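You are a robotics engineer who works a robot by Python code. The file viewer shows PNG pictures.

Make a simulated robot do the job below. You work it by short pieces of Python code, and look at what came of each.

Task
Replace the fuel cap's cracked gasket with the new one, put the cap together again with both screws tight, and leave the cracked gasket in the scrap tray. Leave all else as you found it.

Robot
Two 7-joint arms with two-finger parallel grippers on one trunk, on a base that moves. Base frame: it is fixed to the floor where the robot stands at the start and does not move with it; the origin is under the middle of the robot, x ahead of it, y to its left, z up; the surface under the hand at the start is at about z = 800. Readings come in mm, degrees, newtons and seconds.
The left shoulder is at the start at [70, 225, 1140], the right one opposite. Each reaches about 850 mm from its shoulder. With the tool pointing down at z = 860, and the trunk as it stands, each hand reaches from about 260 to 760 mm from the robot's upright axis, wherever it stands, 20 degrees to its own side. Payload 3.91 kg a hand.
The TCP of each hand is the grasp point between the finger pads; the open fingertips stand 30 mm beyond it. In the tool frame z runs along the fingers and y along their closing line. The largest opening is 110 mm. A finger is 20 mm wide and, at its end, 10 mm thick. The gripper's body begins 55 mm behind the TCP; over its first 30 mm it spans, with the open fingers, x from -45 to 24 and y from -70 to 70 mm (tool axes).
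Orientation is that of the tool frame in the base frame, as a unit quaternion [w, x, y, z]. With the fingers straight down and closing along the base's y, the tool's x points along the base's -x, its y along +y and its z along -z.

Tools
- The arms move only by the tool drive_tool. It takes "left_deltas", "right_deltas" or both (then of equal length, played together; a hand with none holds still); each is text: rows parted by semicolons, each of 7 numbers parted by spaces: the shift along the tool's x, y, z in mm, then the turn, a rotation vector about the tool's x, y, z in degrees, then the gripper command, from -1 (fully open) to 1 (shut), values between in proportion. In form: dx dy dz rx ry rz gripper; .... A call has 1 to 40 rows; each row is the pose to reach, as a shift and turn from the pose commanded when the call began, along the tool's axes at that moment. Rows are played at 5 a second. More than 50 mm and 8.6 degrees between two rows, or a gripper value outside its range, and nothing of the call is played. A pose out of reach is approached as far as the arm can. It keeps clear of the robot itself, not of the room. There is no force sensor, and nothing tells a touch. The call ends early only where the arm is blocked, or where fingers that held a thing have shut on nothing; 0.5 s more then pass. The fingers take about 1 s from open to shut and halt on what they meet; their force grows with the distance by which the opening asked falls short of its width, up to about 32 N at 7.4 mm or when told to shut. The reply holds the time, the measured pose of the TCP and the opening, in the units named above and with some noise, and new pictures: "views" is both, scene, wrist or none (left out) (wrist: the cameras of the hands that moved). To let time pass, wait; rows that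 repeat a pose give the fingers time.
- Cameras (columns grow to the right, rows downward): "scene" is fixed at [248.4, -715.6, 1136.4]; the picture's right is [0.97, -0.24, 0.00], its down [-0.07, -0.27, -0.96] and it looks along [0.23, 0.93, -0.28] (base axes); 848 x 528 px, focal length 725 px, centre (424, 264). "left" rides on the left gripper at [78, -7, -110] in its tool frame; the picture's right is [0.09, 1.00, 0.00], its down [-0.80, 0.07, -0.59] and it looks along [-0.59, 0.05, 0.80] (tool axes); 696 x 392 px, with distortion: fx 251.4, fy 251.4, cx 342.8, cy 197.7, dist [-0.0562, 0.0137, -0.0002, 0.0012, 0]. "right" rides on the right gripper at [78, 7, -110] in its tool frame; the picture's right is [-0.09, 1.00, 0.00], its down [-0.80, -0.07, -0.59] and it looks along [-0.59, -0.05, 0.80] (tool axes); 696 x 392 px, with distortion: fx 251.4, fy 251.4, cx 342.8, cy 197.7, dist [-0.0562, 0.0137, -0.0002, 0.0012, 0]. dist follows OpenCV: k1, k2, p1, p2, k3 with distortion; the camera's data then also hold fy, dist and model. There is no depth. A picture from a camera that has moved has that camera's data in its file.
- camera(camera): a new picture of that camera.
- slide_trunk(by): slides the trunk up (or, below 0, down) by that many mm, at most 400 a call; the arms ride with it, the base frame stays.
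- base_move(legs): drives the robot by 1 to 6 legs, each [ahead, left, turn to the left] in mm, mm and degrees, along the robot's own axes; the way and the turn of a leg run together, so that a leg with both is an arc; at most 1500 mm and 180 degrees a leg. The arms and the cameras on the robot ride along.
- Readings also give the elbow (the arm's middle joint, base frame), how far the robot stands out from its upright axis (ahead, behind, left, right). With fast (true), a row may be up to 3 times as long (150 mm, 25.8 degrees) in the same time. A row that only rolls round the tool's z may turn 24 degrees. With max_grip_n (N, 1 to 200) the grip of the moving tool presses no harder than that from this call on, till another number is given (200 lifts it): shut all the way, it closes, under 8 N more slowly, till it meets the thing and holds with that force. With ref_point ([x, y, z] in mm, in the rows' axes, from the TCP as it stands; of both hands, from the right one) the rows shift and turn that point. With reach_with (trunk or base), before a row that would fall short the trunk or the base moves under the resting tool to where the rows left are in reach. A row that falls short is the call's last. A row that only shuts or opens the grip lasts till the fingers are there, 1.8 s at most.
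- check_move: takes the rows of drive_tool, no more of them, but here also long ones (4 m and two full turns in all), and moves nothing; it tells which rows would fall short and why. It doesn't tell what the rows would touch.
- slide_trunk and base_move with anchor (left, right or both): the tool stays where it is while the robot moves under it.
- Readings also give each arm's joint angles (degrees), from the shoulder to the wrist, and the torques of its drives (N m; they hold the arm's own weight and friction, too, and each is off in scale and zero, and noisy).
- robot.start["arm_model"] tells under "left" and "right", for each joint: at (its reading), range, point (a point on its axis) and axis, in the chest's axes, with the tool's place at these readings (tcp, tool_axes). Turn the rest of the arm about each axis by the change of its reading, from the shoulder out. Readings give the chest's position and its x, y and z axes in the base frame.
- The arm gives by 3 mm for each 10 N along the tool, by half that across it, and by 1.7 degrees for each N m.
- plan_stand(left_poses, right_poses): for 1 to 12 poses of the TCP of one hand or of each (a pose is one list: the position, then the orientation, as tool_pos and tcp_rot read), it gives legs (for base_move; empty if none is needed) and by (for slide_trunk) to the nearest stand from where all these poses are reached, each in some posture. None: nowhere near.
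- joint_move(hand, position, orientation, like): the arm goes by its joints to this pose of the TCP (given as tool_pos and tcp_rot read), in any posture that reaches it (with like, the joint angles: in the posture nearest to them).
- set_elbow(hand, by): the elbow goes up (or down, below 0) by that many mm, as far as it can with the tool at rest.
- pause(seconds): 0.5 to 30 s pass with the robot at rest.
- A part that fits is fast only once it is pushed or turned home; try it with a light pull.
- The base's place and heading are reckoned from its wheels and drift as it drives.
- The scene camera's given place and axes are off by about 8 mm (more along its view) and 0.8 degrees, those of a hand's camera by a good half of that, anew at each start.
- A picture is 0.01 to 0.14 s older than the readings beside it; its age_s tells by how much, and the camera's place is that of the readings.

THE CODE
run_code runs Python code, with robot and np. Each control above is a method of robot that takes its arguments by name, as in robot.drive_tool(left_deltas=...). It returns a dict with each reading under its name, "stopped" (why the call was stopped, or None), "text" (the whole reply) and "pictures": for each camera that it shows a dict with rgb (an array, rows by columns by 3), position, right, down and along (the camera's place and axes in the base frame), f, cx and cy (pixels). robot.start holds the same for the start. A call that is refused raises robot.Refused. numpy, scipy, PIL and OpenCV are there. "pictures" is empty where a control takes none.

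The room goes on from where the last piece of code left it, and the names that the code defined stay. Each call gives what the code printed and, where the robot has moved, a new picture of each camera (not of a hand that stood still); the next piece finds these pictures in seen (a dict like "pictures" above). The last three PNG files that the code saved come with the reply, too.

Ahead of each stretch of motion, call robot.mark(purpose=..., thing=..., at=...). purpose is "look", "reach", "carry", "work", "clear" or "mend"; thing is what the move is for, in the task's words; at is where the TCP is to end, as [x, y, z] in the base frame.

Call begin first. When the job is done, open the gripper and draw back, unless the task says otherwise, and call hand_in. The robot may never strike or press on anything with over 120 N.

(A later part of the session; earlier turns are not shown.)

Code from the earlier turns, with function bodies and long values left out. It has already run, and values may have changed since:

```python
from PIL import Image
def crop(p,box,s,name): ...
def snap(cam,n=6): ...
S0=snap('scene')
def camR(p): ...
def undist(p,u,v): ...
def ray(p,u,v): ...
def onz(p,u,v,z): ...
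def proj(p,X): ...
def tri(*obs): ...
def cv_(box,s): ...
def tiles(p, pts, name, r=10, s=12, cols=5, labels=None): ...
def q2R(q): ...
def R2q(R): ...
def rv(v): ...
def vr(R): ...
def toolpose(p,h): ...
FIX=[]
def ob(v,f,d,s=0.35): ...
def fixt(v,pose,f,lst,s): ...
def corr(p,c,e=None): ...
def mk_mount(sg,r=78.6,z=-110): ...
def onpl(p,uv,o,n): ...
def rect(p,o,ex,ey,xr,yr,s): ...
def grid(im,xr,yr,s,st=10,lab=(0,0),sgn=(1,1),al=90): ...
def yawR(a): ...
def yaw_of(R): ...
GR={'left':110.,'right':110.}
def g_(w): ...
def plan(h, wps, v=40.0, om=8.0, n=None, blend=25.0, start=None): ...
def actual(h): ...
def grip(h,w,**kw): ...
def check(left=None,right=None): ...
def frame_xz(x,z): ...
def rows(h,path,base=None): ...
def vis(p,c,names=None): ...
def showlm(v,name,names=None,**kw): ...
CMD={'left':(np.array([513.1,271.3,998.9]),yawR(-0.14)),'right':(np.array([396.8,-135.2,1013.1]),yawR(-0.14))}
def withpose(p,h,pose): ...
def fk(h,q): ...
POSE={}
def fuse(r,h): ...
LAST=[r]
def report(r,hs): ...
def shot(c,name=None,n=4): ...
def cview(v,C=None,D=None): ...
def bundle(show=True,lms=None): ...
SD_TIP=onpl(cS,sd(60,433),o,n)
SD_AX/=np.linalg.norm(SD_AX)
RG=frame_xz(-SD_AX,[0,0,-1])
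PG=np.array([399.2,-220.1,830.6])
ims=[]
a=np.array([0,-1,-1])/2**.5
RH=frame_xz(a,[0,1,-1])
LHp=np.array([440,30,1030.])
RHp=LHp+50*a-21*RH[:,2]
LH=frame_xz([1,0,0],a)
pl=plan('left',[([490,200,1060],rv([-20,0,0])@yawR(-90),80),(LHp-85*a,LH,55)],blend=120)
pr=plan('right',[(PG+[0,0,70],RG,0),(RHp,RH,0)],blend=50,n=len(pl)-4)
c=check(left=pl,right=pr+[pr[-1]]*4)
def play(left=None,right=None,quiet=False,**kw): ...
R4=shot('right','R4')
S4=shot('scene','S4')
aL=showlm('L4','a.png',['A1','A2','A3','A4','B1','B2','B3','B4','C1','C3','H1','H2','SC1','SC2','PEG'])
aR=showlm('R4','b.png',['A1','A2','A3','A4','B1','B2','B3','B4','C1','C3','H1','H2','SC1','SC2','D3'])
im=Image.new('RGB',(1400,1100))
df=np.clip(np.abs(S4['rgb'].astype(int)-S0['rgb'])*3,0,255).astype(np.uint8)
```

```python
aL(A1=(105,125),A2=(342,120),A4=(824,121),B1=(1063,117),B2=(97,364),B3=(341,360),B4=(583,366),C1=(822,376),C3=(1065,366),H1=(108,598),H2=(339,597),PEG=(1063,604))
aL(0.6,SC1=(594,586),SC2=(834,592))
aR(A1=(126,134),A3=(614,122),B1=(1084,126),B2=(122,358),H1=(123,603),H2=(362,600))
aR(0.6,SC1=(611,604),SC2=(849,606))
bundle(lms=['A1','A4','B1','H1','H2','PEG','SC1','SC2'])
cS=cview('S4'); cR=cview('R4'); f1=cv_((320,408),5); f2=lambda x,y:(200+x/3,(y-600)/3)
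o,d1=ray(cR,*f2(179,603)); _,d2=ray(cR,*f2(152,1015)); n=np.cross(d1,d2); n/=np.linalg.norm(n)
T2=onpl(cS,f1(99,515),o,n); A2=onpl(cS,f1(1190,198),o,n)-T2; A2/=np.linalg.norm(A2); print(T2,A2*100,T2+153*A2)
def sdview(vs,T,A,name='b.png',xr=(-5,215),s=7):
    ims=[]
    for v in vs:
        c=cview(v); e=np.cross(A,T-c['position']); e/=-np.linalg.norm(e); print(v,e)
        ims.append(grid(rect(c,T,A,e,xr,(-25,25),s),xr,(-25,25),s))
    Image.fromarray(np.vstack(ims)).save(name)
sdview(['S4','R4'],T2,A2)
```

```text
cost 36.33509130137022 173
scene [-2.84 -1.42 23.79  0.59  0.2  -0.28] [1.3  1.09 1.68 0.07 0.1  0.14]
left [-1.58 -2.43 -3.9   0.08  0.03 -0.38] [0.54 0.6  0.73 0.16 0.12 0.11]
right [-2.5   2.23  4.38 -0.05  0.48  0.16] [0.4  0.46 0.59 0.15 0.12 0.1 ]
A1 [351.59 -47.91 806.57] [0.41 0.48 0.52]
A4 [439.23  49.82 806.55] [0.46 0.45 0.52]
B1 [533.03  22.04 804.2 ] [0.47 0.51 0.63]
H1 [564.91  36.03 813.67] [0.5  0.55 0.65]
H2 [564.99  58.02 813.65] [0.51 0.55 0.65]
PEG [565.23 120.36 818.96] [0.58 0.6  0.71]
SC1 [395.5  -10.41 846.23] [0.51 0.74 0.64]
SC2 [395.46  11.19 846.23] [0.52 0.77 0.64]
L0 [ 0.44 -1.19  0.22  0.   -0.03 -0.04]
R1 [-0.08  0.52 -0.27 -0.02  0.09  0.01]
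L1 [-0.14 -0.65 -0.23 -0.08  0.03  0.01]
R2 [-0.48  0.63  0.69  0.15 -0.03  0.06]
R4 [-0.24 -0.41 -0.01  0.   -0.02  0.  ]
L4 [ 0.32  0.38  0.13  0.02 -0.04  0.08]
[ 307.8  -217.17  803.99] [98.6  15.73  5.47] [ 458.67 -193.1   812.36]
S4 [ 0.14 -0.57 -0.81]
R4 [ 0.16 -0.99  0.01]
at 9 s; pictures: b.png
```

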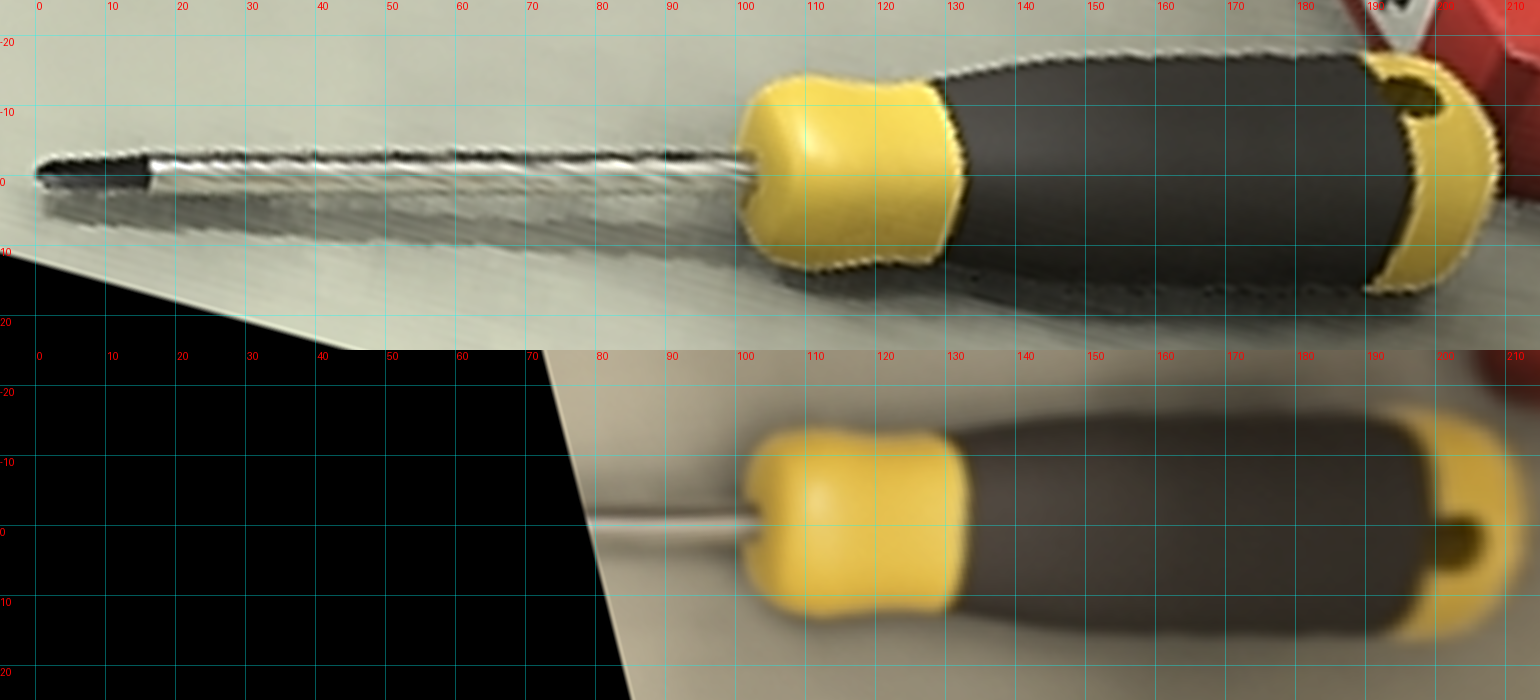

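```python
RG2=frame_xz(-A2,[0,0,-1]); PG2=T2+150*A2-RG2[:,2]*18.8; print(PG2)
robot.mark(purpose='mend',thing='screwdriver',at=PG2.tolist())
p1=plan('right',[(PG2+[0,0,45],RG2,56),(PG2,RG2,56)],v=28,om=7,blend=20)
r=play(right=p1+[(PG2,RG2,0)])
r=play(right=plan('right',[(PG2+[0,0,25],RG2,0)],v=10))
R5=shot('right','R5'); S5=shot('scene','S5')
sdview(['S5','R5'],T2+[0,0,25],A2)
```

```text
[ 454.69 -193.74  830.97]
right t 12.2 cmd [ 454.69 -193.74  830.97] yaw 9.1 w 32.3 
   cam [-0.51  0.77 -0.75] [-0.02  0.02  0.06] read [-0.19 -0.46  0.23] [-0.03  0.15 -0.  ] fk [-4.26  1.08  1.6 ] [-0.07 -0.21  0.03] 
   q [109.4, 53.2, -123.2, 110.3, -67.5, 2.4, 135.5] tq [12.36, -3.1, 8.19, 0.99, 0.25, -0.05, -0.01] chest [4.2, 61.7, 1139.6]
right t 14.1 cmd [ 454.69 -193.74  855.97] yaw 9.1 w 32.3 
   cam [-0.21 -1.48 -1.15] [ 0.07  0.03 -0.03] read [-1.49 -0.76 -0.27] [ 0.1  -0.08  0.01] fk [-4.5   0.04  1.67] [ 0.03 -0.34  0.06] 
   q [112.1, 54.4, -121.4, 111.6, -70.8, 4.5, 135.7] tq [12.6, -3.22, 8.43, 0.87, 0.18, -0.04, -0.04] chest [4.3, 61.7, 1139.6]
S5 [ 0.13 -0.54 -0.83]
R5 [ 0.16 -0.99  0.02]
at 14 s; pictures: scene, right, b.png
```

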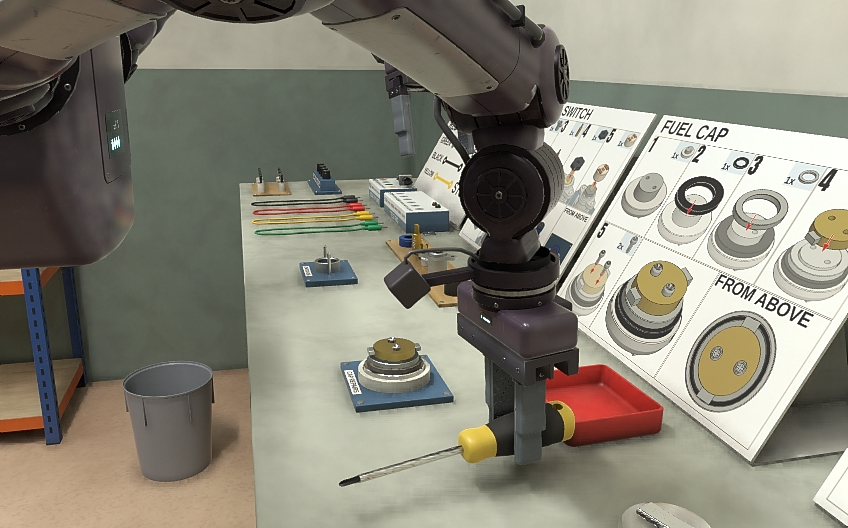

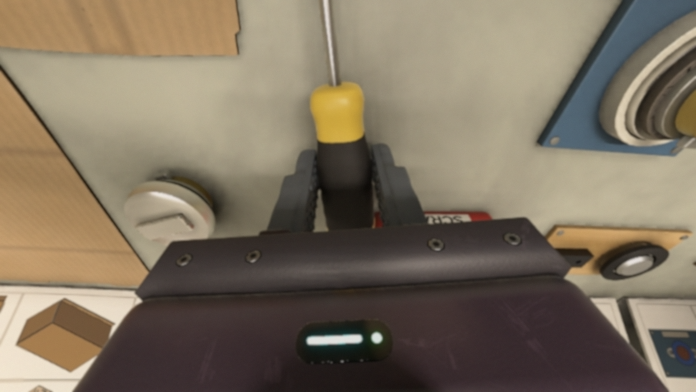

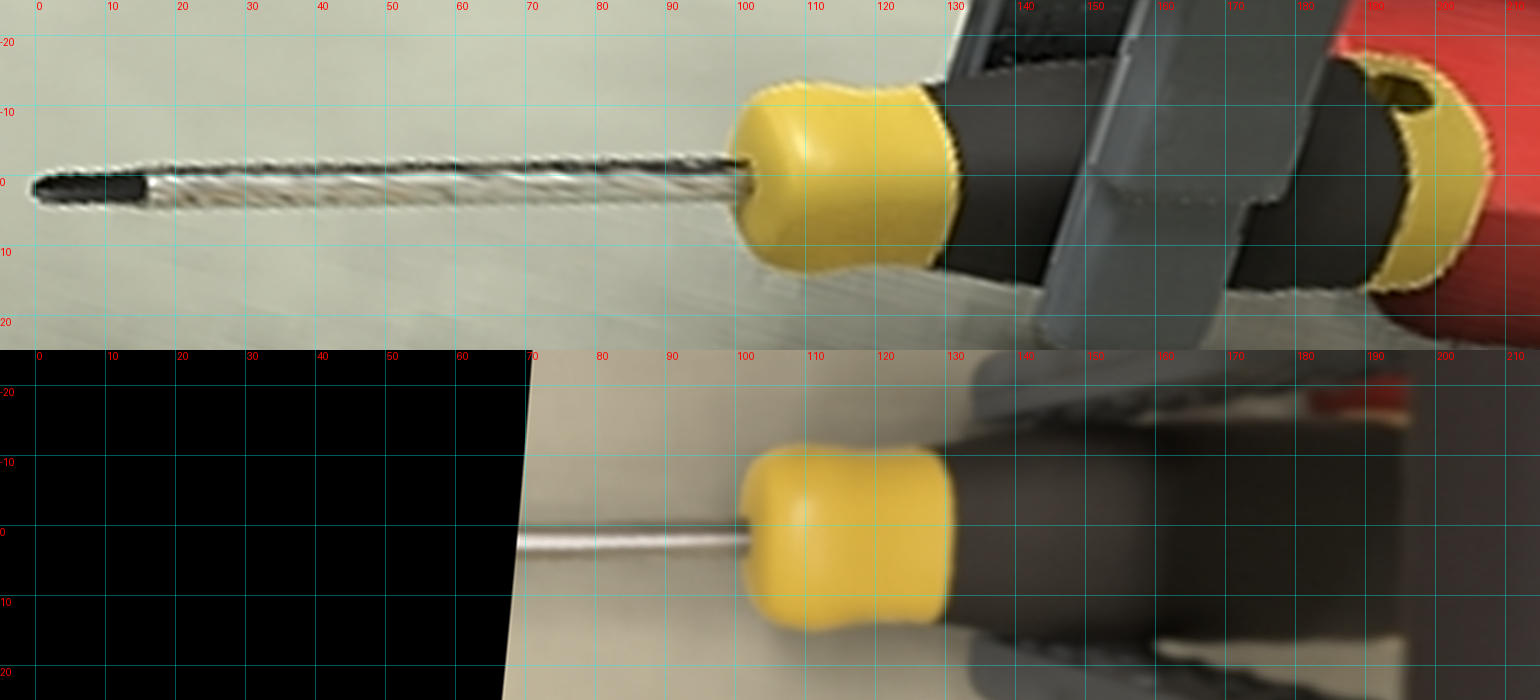

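```python
RHp=LHp+18*a-18.8*RH[:,2]
pl=plan('left',[(LHp-85*a,LH,55)],om=7)
pr=plan('right',[(PG2+[0,0,70],RG2,0),(RHp,RH,0)],blend=30,v=25,om=6)
print(len(pl),len(pr))
N=max(len(pl),len(pr)); pl=plan('left',[(LHp-85*a,LH,55)],n=N)
ex=[(LHp-d*a,LH,55) for d in (60,40,30,20,10,5,0,-5,-10)]
c=check(left=pl+ex,right=pr+[pr[-1]]*(N-len(pr)+len(ex)))
```

```text
19 19
every row is in reach
at 14 s; pictures: scene
```

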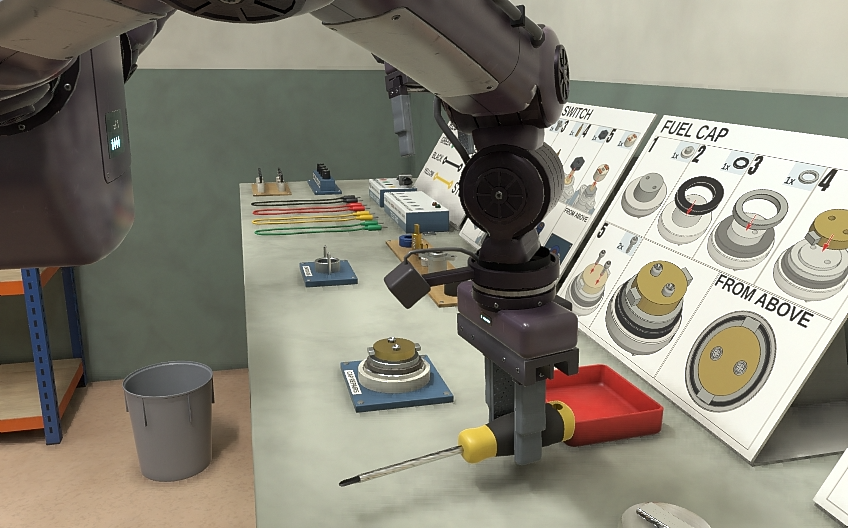

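```python
robot.mark(purpose='carry',thing='screwdriver',at=RHp.tolist())
r=play(left=pl,right=pr)
R6=shot('right','R6'); S6=shot('scene','S6'); L6=shot('left','L6')
T3=LHp+168*a
sdview(['S6','R6','L6'],T3,-a)
aL=showlm('L6','a.png',['A1','A2','A3','A4','B1','B2','B3','B4','H1','H2','SC1','SC2'])
aR=showlm('R6','c.png',['A1','A2','A3','A4','B1','B2','B3','B4','C1','C3','H1','H2','SC1','SC2','D3'])
```

```text
left t 19.0 cmd [ 440.    90.1 1090.1] yaw 180.0 w 55.2 
   cam [-2.62  0.25  1.56] [ 0.26  0.2  -0.11] read [-2.1  0.1  1.4] [ 0.18  0.06 -0.15] fk [-5.56  0.73  2.83] [ 0.22 -0.03 -0.07] 
   q [139.0, 47.8, -123.5, 116.7, -26.9, 40.0, 4.6] tq [10.89, -2.26, 7.5, -3.07, 1.04, -0.19, 0.22] chest [3.9, 62.0, 1139.8]
right t 19.0 cmd [ 440.      3.98 1030.57] yaw 90.0 w 32.3 
   cam [-2.34 -0.01  0.97] [ 0.07  0.06 -0.06] read [-0.8   0.32  0.33] [0.15 0.07 0.03] fk [-5.78 -0.27  1.69] [ 0.06 -0.02 -0.06] 
   q [118.1, 56.8, -107.9, 118.4, -41.7, 32.8, 79.7] tq [11.18, -3.01, 9.31, -0.62, 1.51, 0.13, 0.01] chest [3.9, 62.0, 1139.8]
S6 [ 0.95 -0.22  0.22]
R6 [ 1.   -0.03  0.03]
L6 [-0.09  0.7  -0.7 ]
at 19 s; pictures: scene, right, left, b.png, a.png, c.png
```

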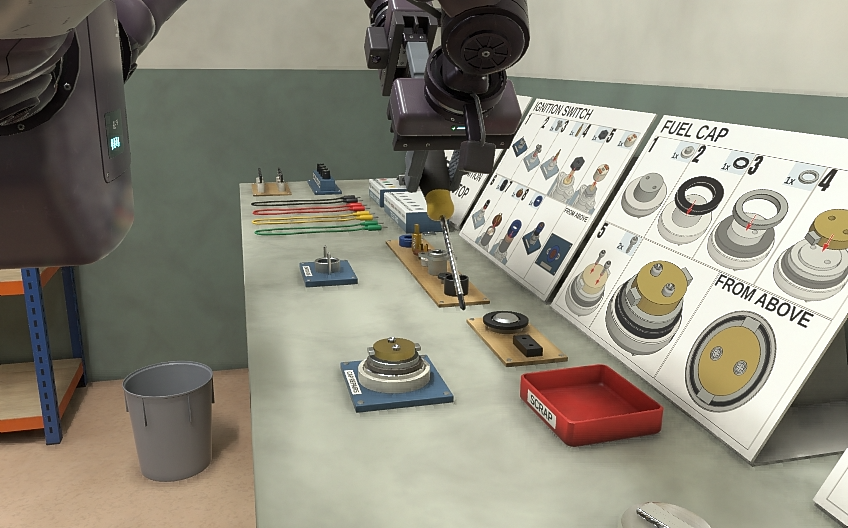

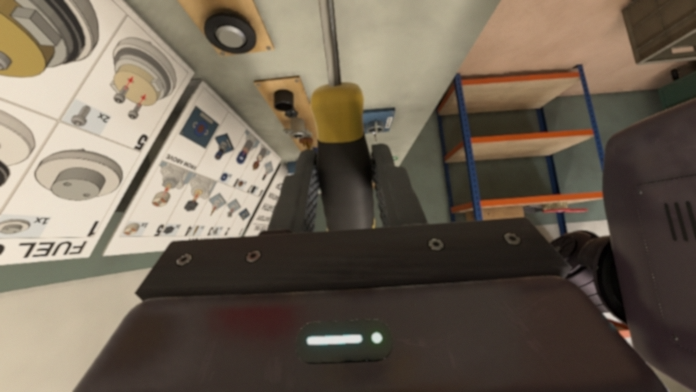

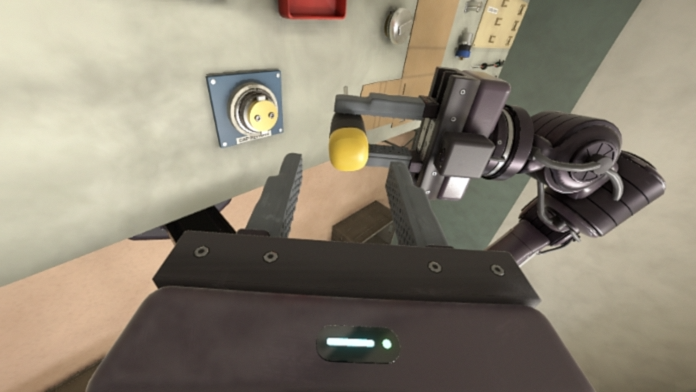

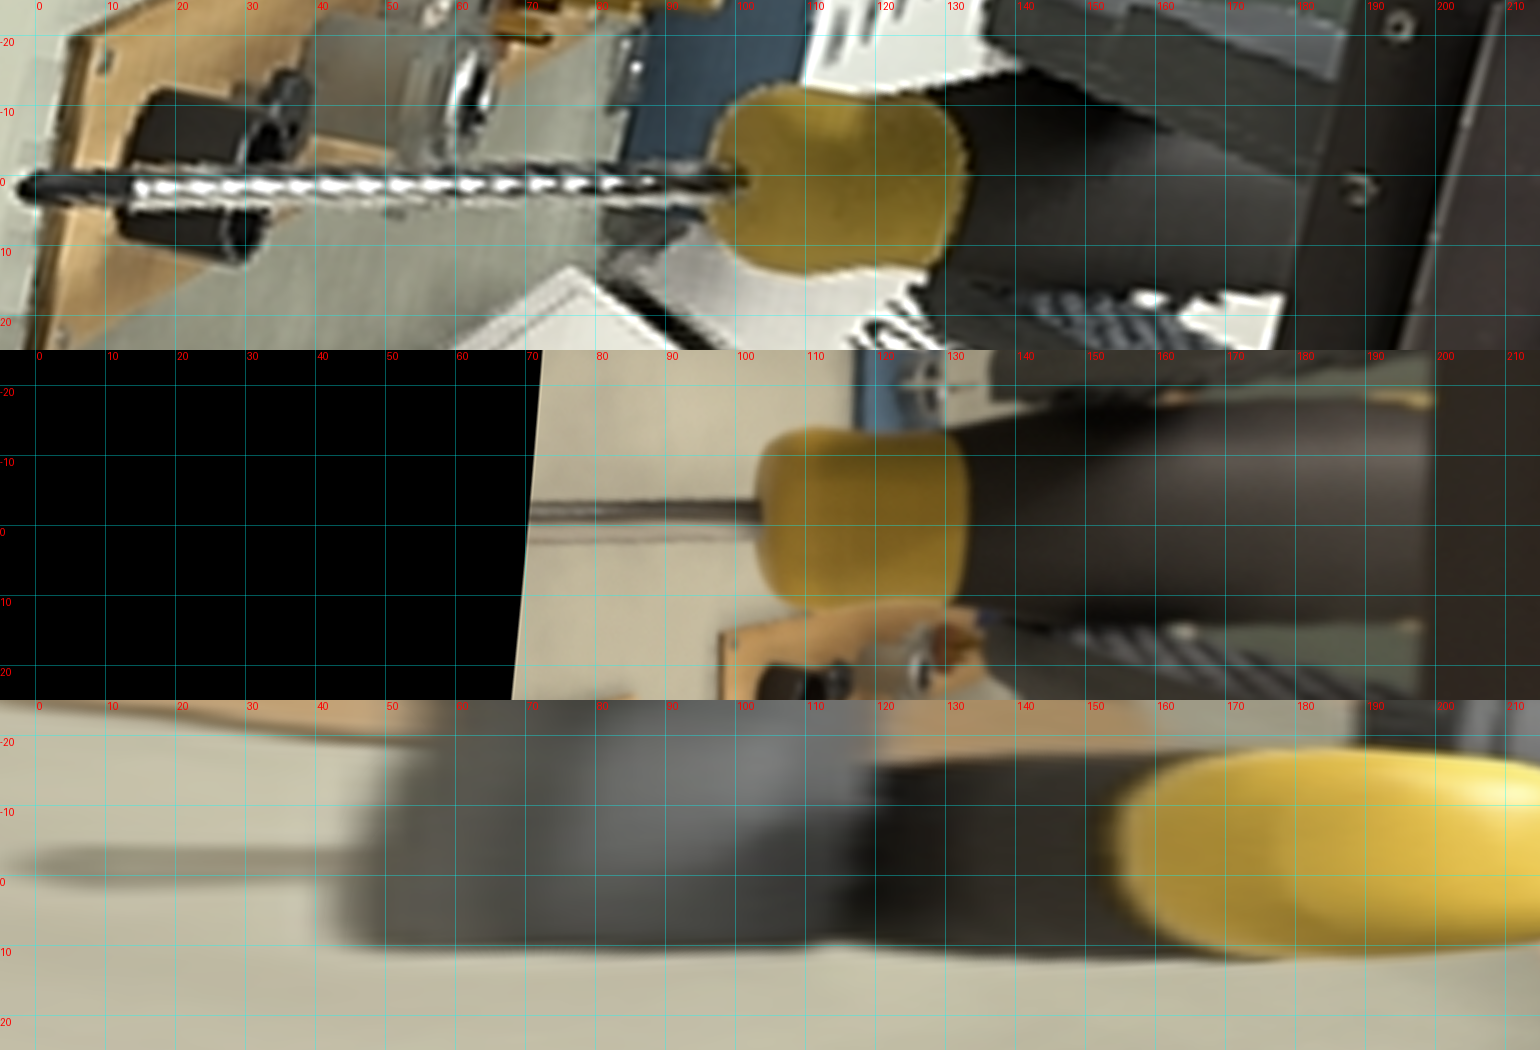

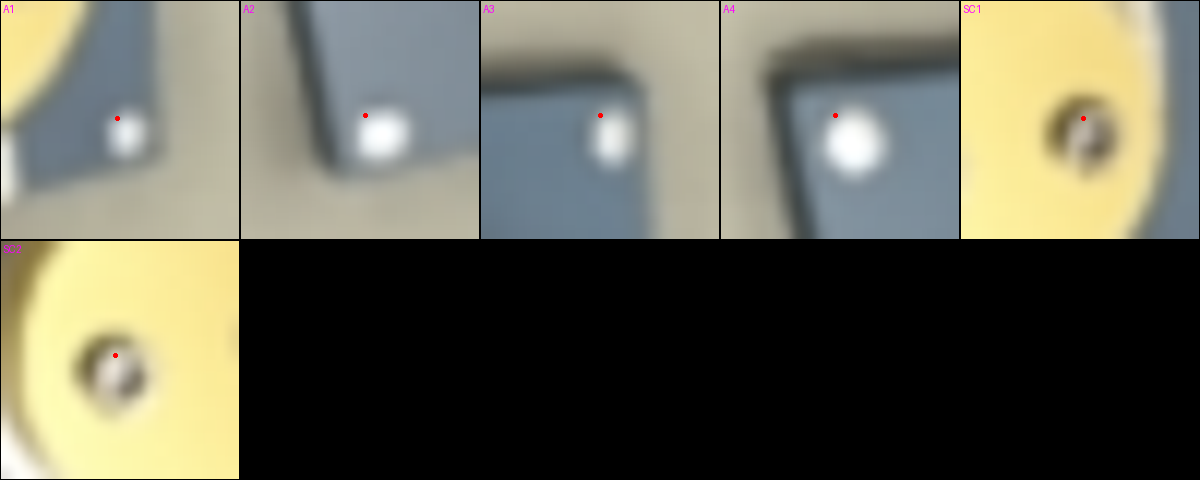

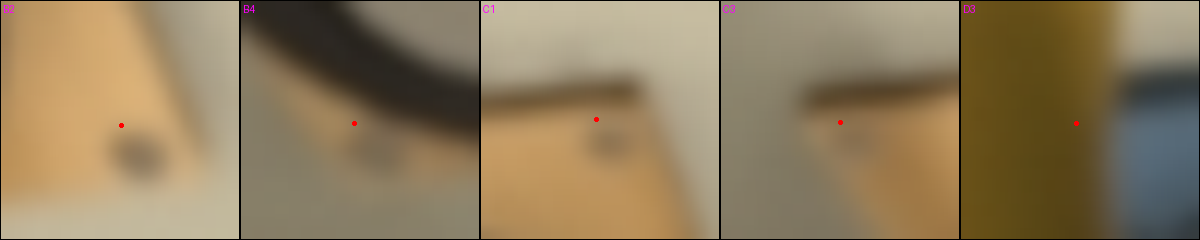

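```python
aL(A1=(127,135),A2=(383,134),A3=(612,136),A4=(854,143)); aL(0.6,SC1=(1089,135),SC2=(117,374))
aR(B2=(139,157),B4=(377,157),C1=(608,144),C3=(856,144))
bundle(lms=['A1','A4','B1','H1','H2','PEG','SC1','SC2'])
for v,X,uv,s in FIX: print(v,proj(cview(v,None,{}),X)-uv,end=' ')
t,R=cview('L6')['pose']; print(); print(t,cview('R6')['pose'][0])
sdview(['S6','R6','L6'],t+R[:,2]*253,-R[:,2])
crop(L6,(260,60,460,220),7,'a.png')
```

```text
cost 45.07413669148075 193
scene [-2.64 -1.95 23.33  0.59  0.14 -0.2 ] [1.22 1.07 1.65 0.07 0.09 0.13]
left [-1.5  -2.12 -4.69  0.19 -0.01 -0.4 ] [0.55 0.57 0.71 0.13 0.11 0.1 ]
right [-2.55  2.76  3.54  0.11  0.49  0.16] [0.4  0.41 0.57 0.13 0.11 0.08]
A1 [350.82 -47.83 807.23] [0.32 0.39 0.43]
A4 [438.36  49.86 807.21] [0.34 0.37 0.44]
B1 [532.26  22.09 804.64] [0.39 0.44 0.55]
H1 [564.17  36.1  814.02] [0.42 0.5  0.57]
H2 [564.25  58.11 814.01] [0.42 0.49 0.57]
PEG [564.49 120.53 819.33] [0.5  0.54 0.66]
SC1 [394.92 -10.05 846.59] [0.42 0.58 0.51]
SC2 [394.86  11.71 846.58] [0.42 0.6  0.51]
L1 [-0.22 -0.32 -0.26 -0.04  0.05  0.02]
R2 [-0.6   0.52  0.63  0.15 -0.04  0.09]
R4 [-0.21 -0.17  0.2   0.05 -0.03  0.  ]
L4 [ 0.22  0.08  0.2  -0.04 -0.03  0.1 ]
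R6 [ 0.13 -0.55 -0.45 -0.13  0.02 -0.06]
L6 [ 0.39  0.2  -0.08  0.04 -0.08 -0.01]
R0 [0.37 0.11] R0 [ 0.85 -0.62] R0 [-1.34  0.86] R0 [-1.38  1.24] L0 [1.04 0.76] L0 [ 1.22 -0.23] L0 [-0.66  0.92] L0 [-0.65 -0.96] S0 [-0.22 -1.65] S0 [-0.75 -0.39] R2 [0.81 0.45] R2 [ 0.74 -0.75] R2 [-1.15  0.77] R2 [-0.83 -0.27] S2 [0.62 0.83] S2 [-1.28 -1.1 ] 
[ 438.03   90.48 1091.5 ] [ 438.56    3.58 1030.77]
S6 [ 0.95 -0.22  0.21]
R6 [ 1.   -0.02  0.02]
L6 [-0.1   0.71 -0.7 ]
at 19 s; pictures: b.png, a.png
```

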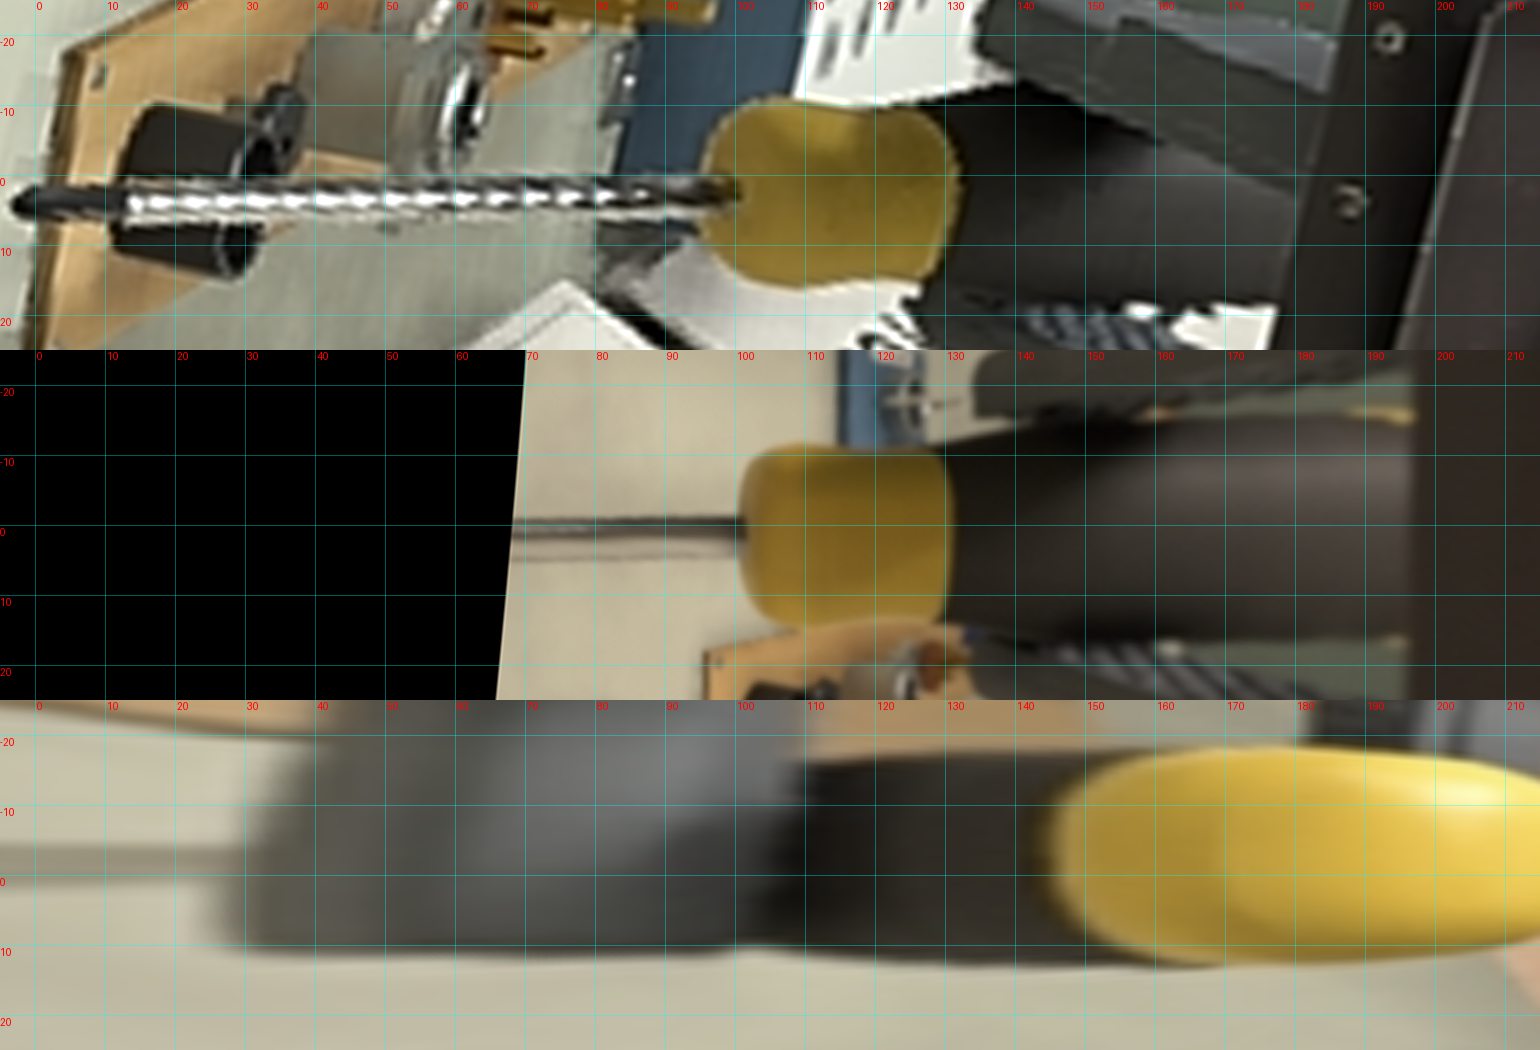

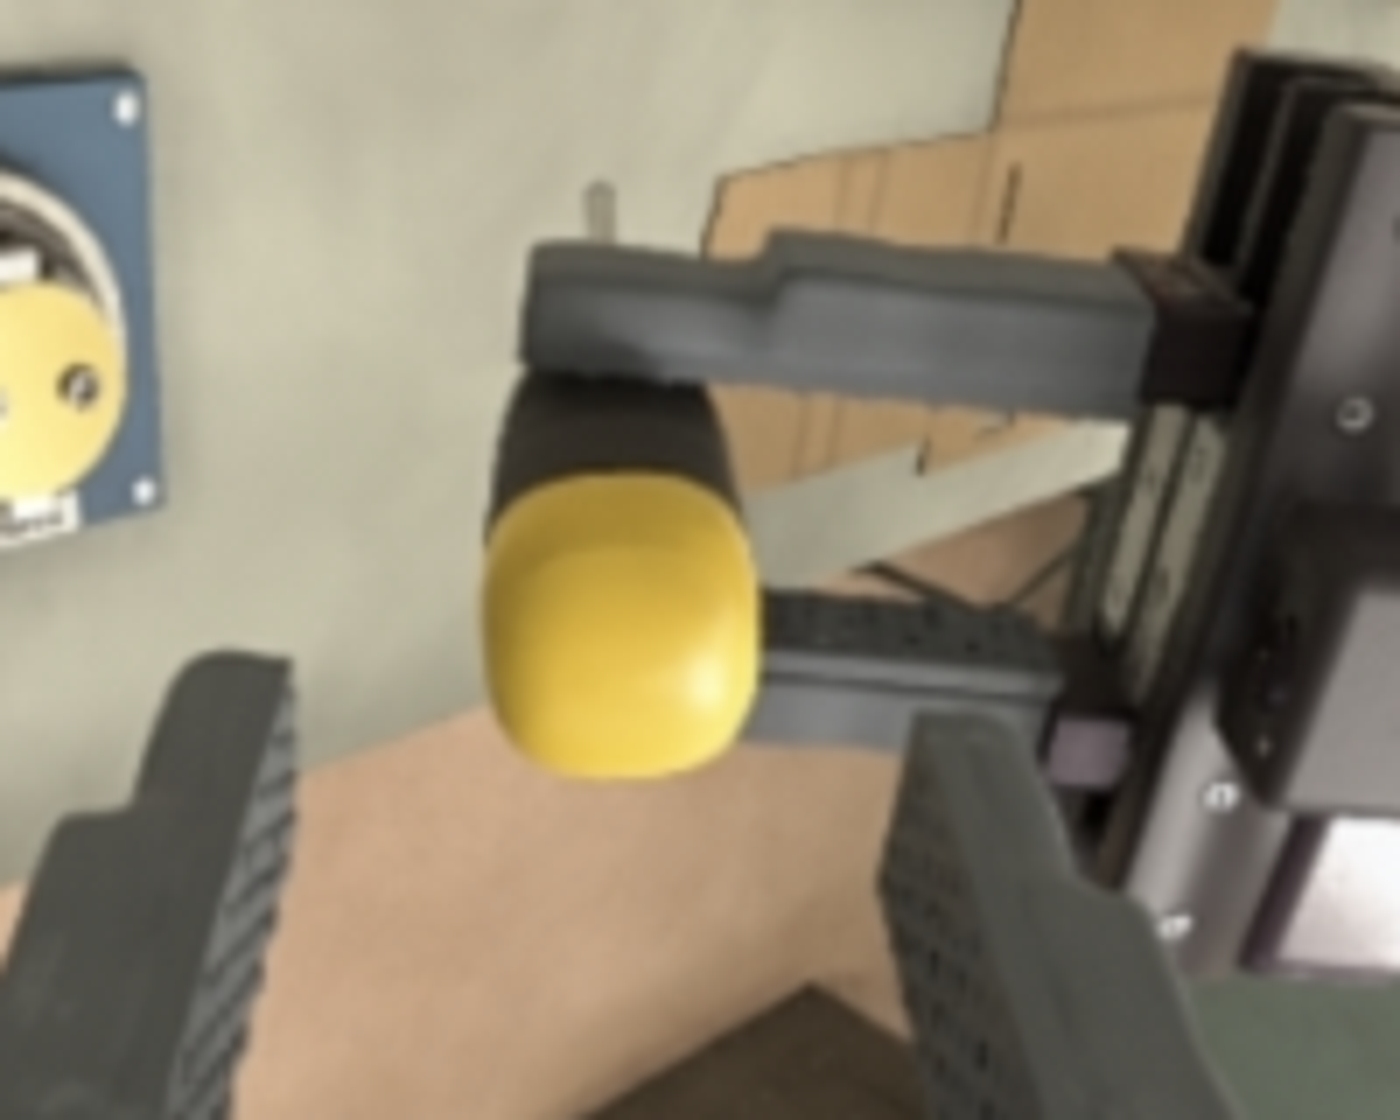

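```python
e=np.array([0,.707,-.707]); X_=np.array([1.,0,0])
pt=t+R[:,2]*85+1.1*X_-2.9*e; tp=t+R[:,2]*253+3.2*X_-1.0*e; z=(tp-pt)/np.linalg.norm(tp-pt)
x=X_-z*(z@X_); Rt=frame_xz(x,z)
def tocmd(h,p,Rt,pose=None):
    t,R=pose or POSE[h]; return np.array(p)+CMD[h][0]-t, CMD[h][1]@R.T@Rt
pc,Rc=tocmd('left',pt,Rt,(t,R))
robot.mark(purpose='reach',thing='screwdriver',at=pt.tolist())
r=play(left=plan('left',[(pc-z*70,Rc,52),(pc,Rc,46)],v=20,blend=10))
R7=shot('right','R7'); S7=shot('scene','S7'); L7=shot('left','L7')
t,R=L7['pose']; sdview(['S7','R7','L7'],t+R[:,2]*168,-R[:,2])
crop(L7,(260,60,460,260),6,'a.png'); crop(R7,(260,60,460,260),6,'c.png')
```

```text
left t 21.0 cmd [ 440.9    28.22 1031.78] yaw -179.5 w 45.9 
   cam [-2.83  1.33 -0.71] [-0.15  0.04  0.16] read [-1.6  -0.32  0.42] [-0.32  0.07 -0.01] fk [-6.44  1.38  1.72] [-0.18 -0.13 -0.  ] 
   q [129.8, 37.5, -122.6, 116.3, -20.8, 27.3, 7.5] tq [11.11, -0.85, 7.56, -2.65, 1.23, -0.22, 0.14] chest [4.0, 61.7, 1139.7]
S7 [ 0.95 -0.21  0.23]
R7 [ 1.   -0.02  0.04]
L7 [-0.11  0.71 -0.7 ]
at 21 s; pictures: scene, left, b.png, a.png, c.png
```

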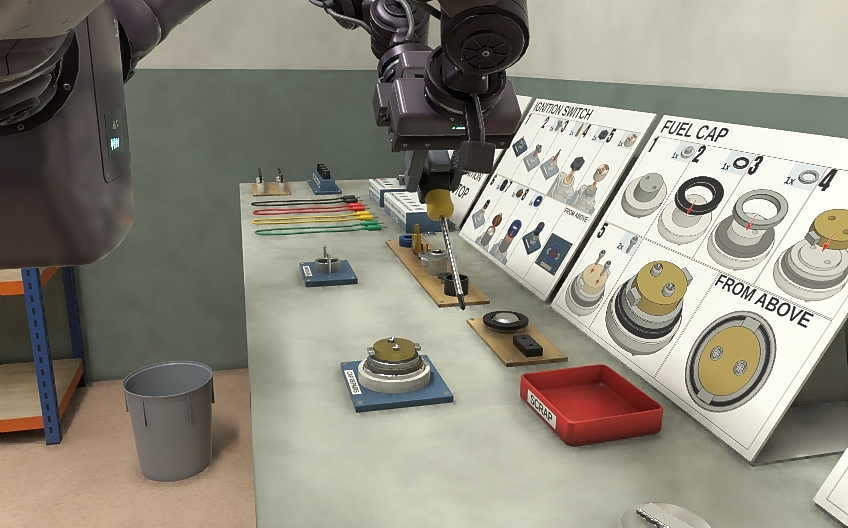

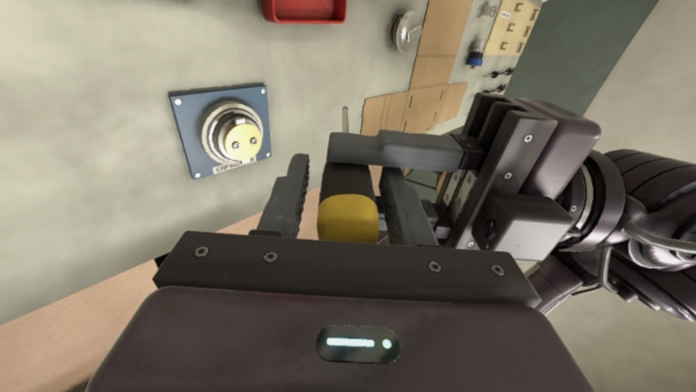

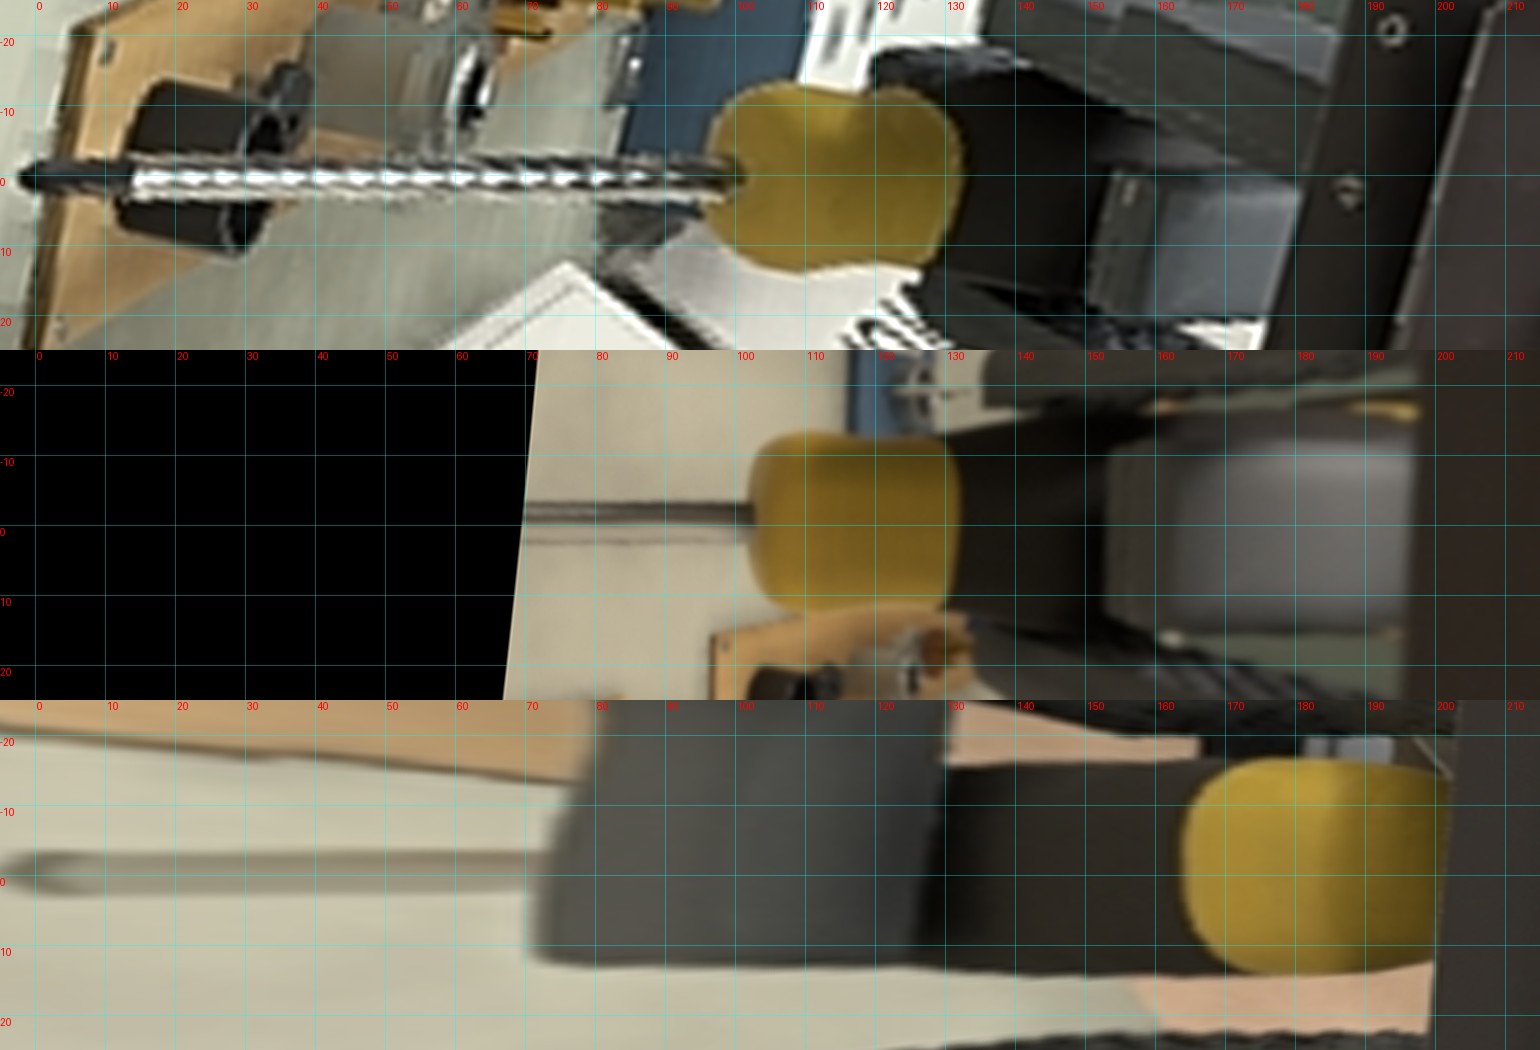

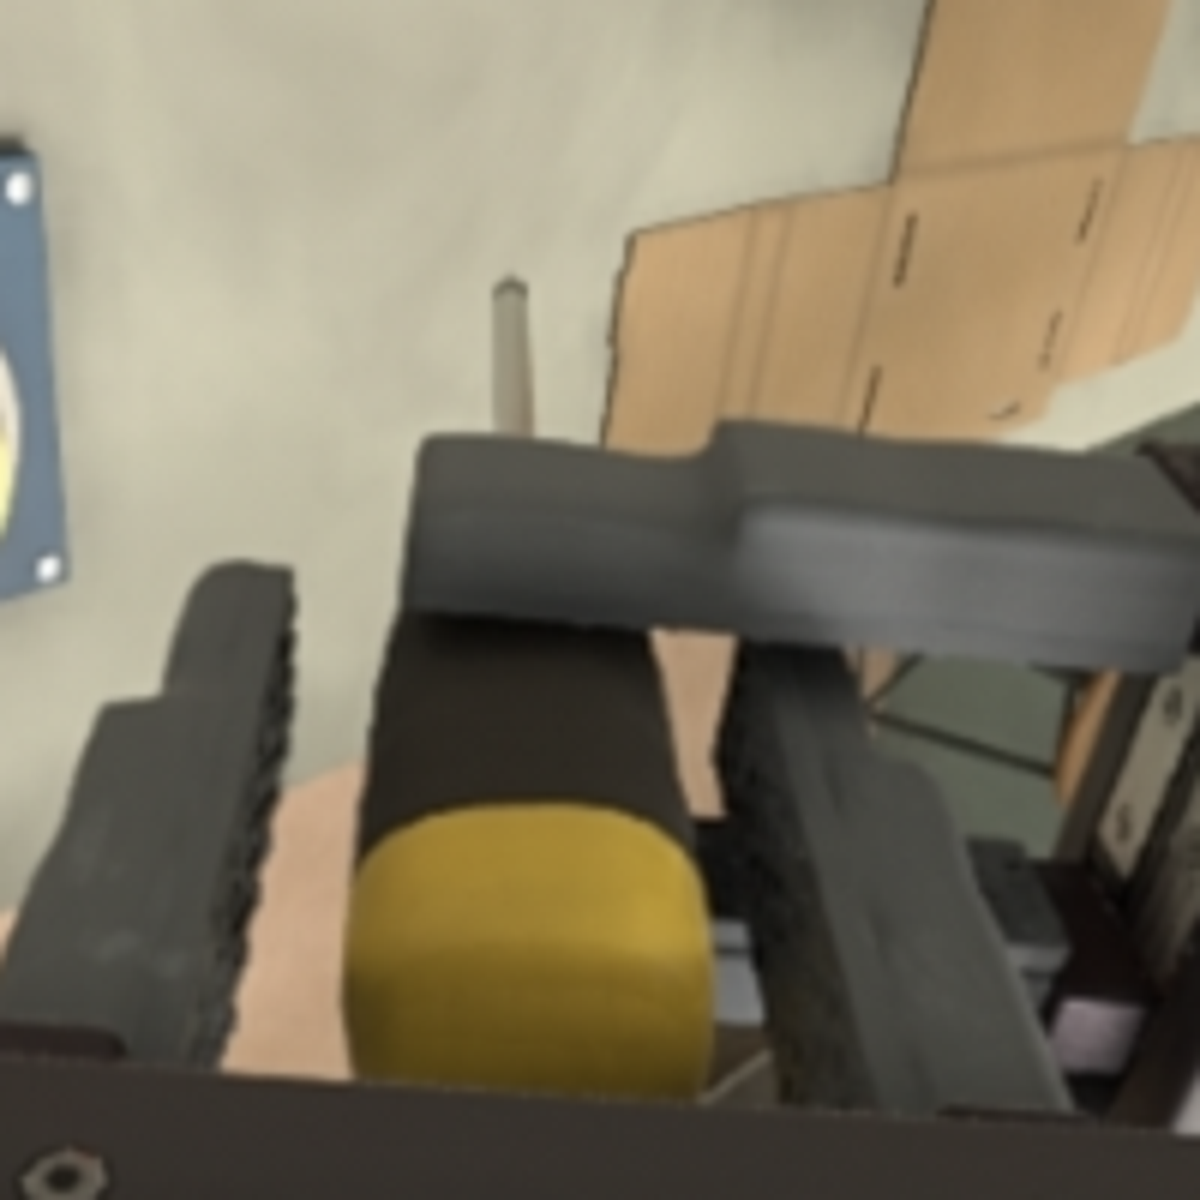

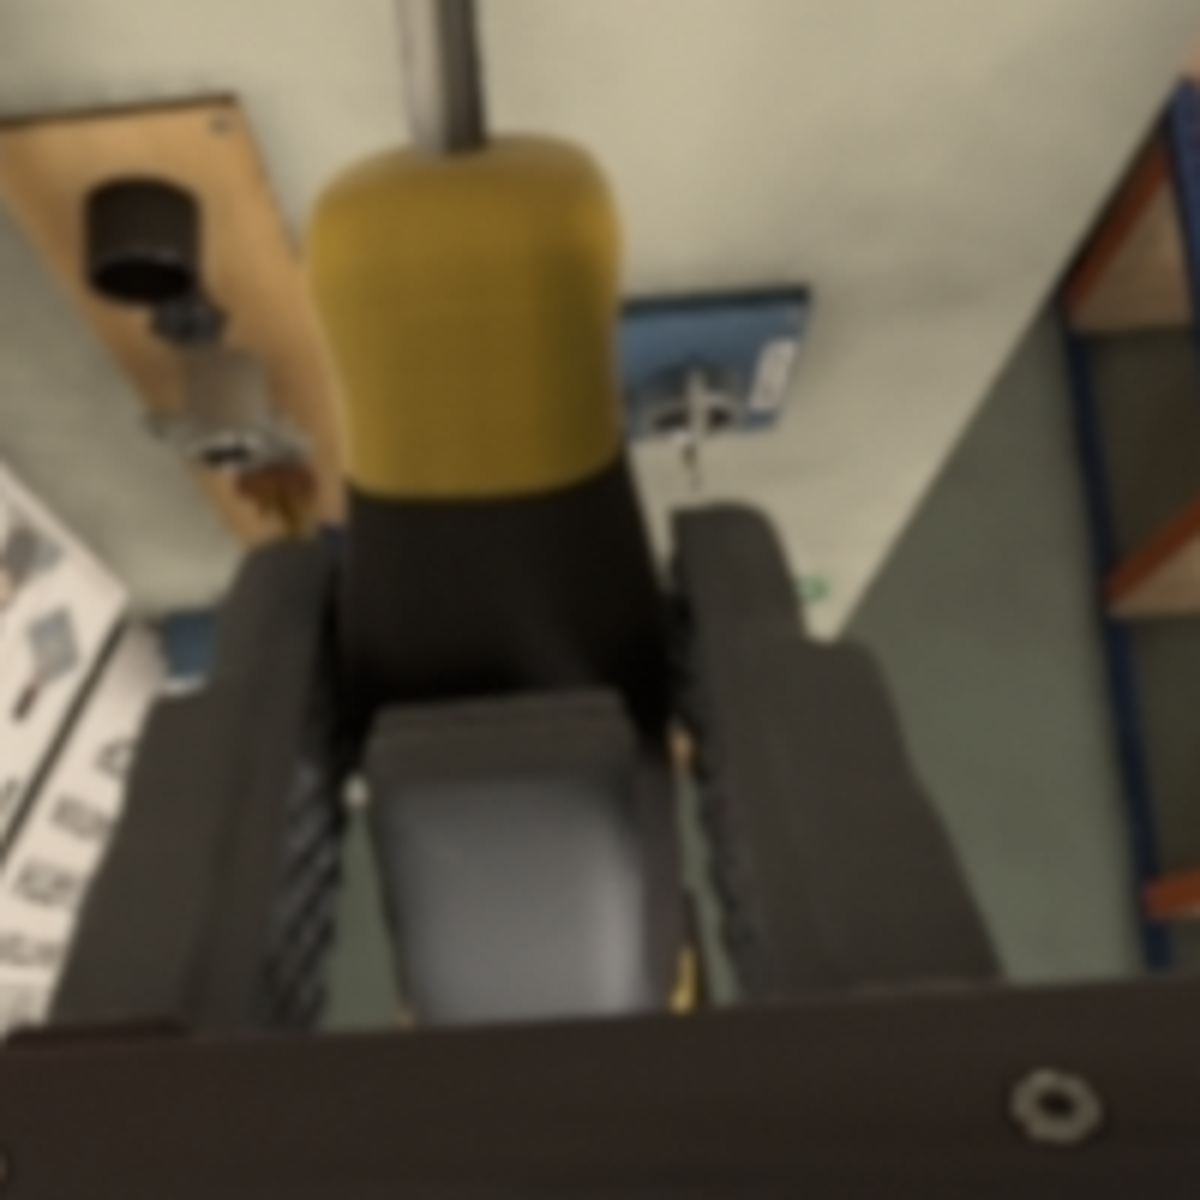

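```python
pc=CMD['left'][0]-1.3*X_-1.0*e; Rc=CMD['left'][1]@rv([0,0.35,0])
r=play(left=[(pc,Rc,42),(pc,Rc,0)])
HAND=dict(CMD)
print(r['left_width'])
assert 27<r['left_width']<36
robot.mark(purpose='clear',thing='screwdriver',at=(RHp-RH[:,2]*70).tolist())
r=play(right=[(RHp,RH,55)]+plan('right',[(RHp-RH[:,2]*70,RH,55)],v=25,start=(RHp,RH,55)))
R8=shot('right','R8'); S8=shot('scene','S8'); L8=shot('left','L8'); print(r['left_width'])
t,R=L8['pose']; sdview(['S8','R8','L8'],t+R[:,2]*168,-R[:,2])
```

```text
left t 22.0 cmd [ 439.6    27.52 1032.48] yaw -179.2 w 29.1 
   cam [-3.06  1.74  0.15] [-0.31  0.02  0.13] read [-1.4   0.48  0.72] [-0.32  0.02  0.23] fk [-5.77  1.35  1.79] [-0.3  -0.29  0.12] 
   q [129.9, 37.7, -122.4, 116.8, -20.9, 26.5, 7.7] tq [10.95, -1.23, 6.98, -2.02, 0.98, -0.08, 0.23] chest [4.2, 61.6, 1139.7]
29.1
right t 24.1 cmd [ 440.    -45.52 1080.06] yaw 90.0 w 55.3 
   cam [-1.1  -1.92 -0.6 ] [ 0.03 -0.14  0.05] read [-1.   -2.08 -0.06] [ 0.08 -0.21  0.09] fk [-5.38 -1.27  0.56] [-0.02 -0.5   0.12] 
   q [124.5, 63.1, -105.8, 116.4, -50.5, 42.1, 75.1] tq [10.07, -5.29, 8.95, -1.07, 1.33, 0.29, 0.01] chest [4.0, 61.4, 1139.7]
29.1
S8 [ 0.95 -0.21  0.24]
R8 [ 1.   -0.    0.03]
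L8 [-0.11  0.71 -0.7 ]
at 24 s; pictures: scene, right, left, b.png
```

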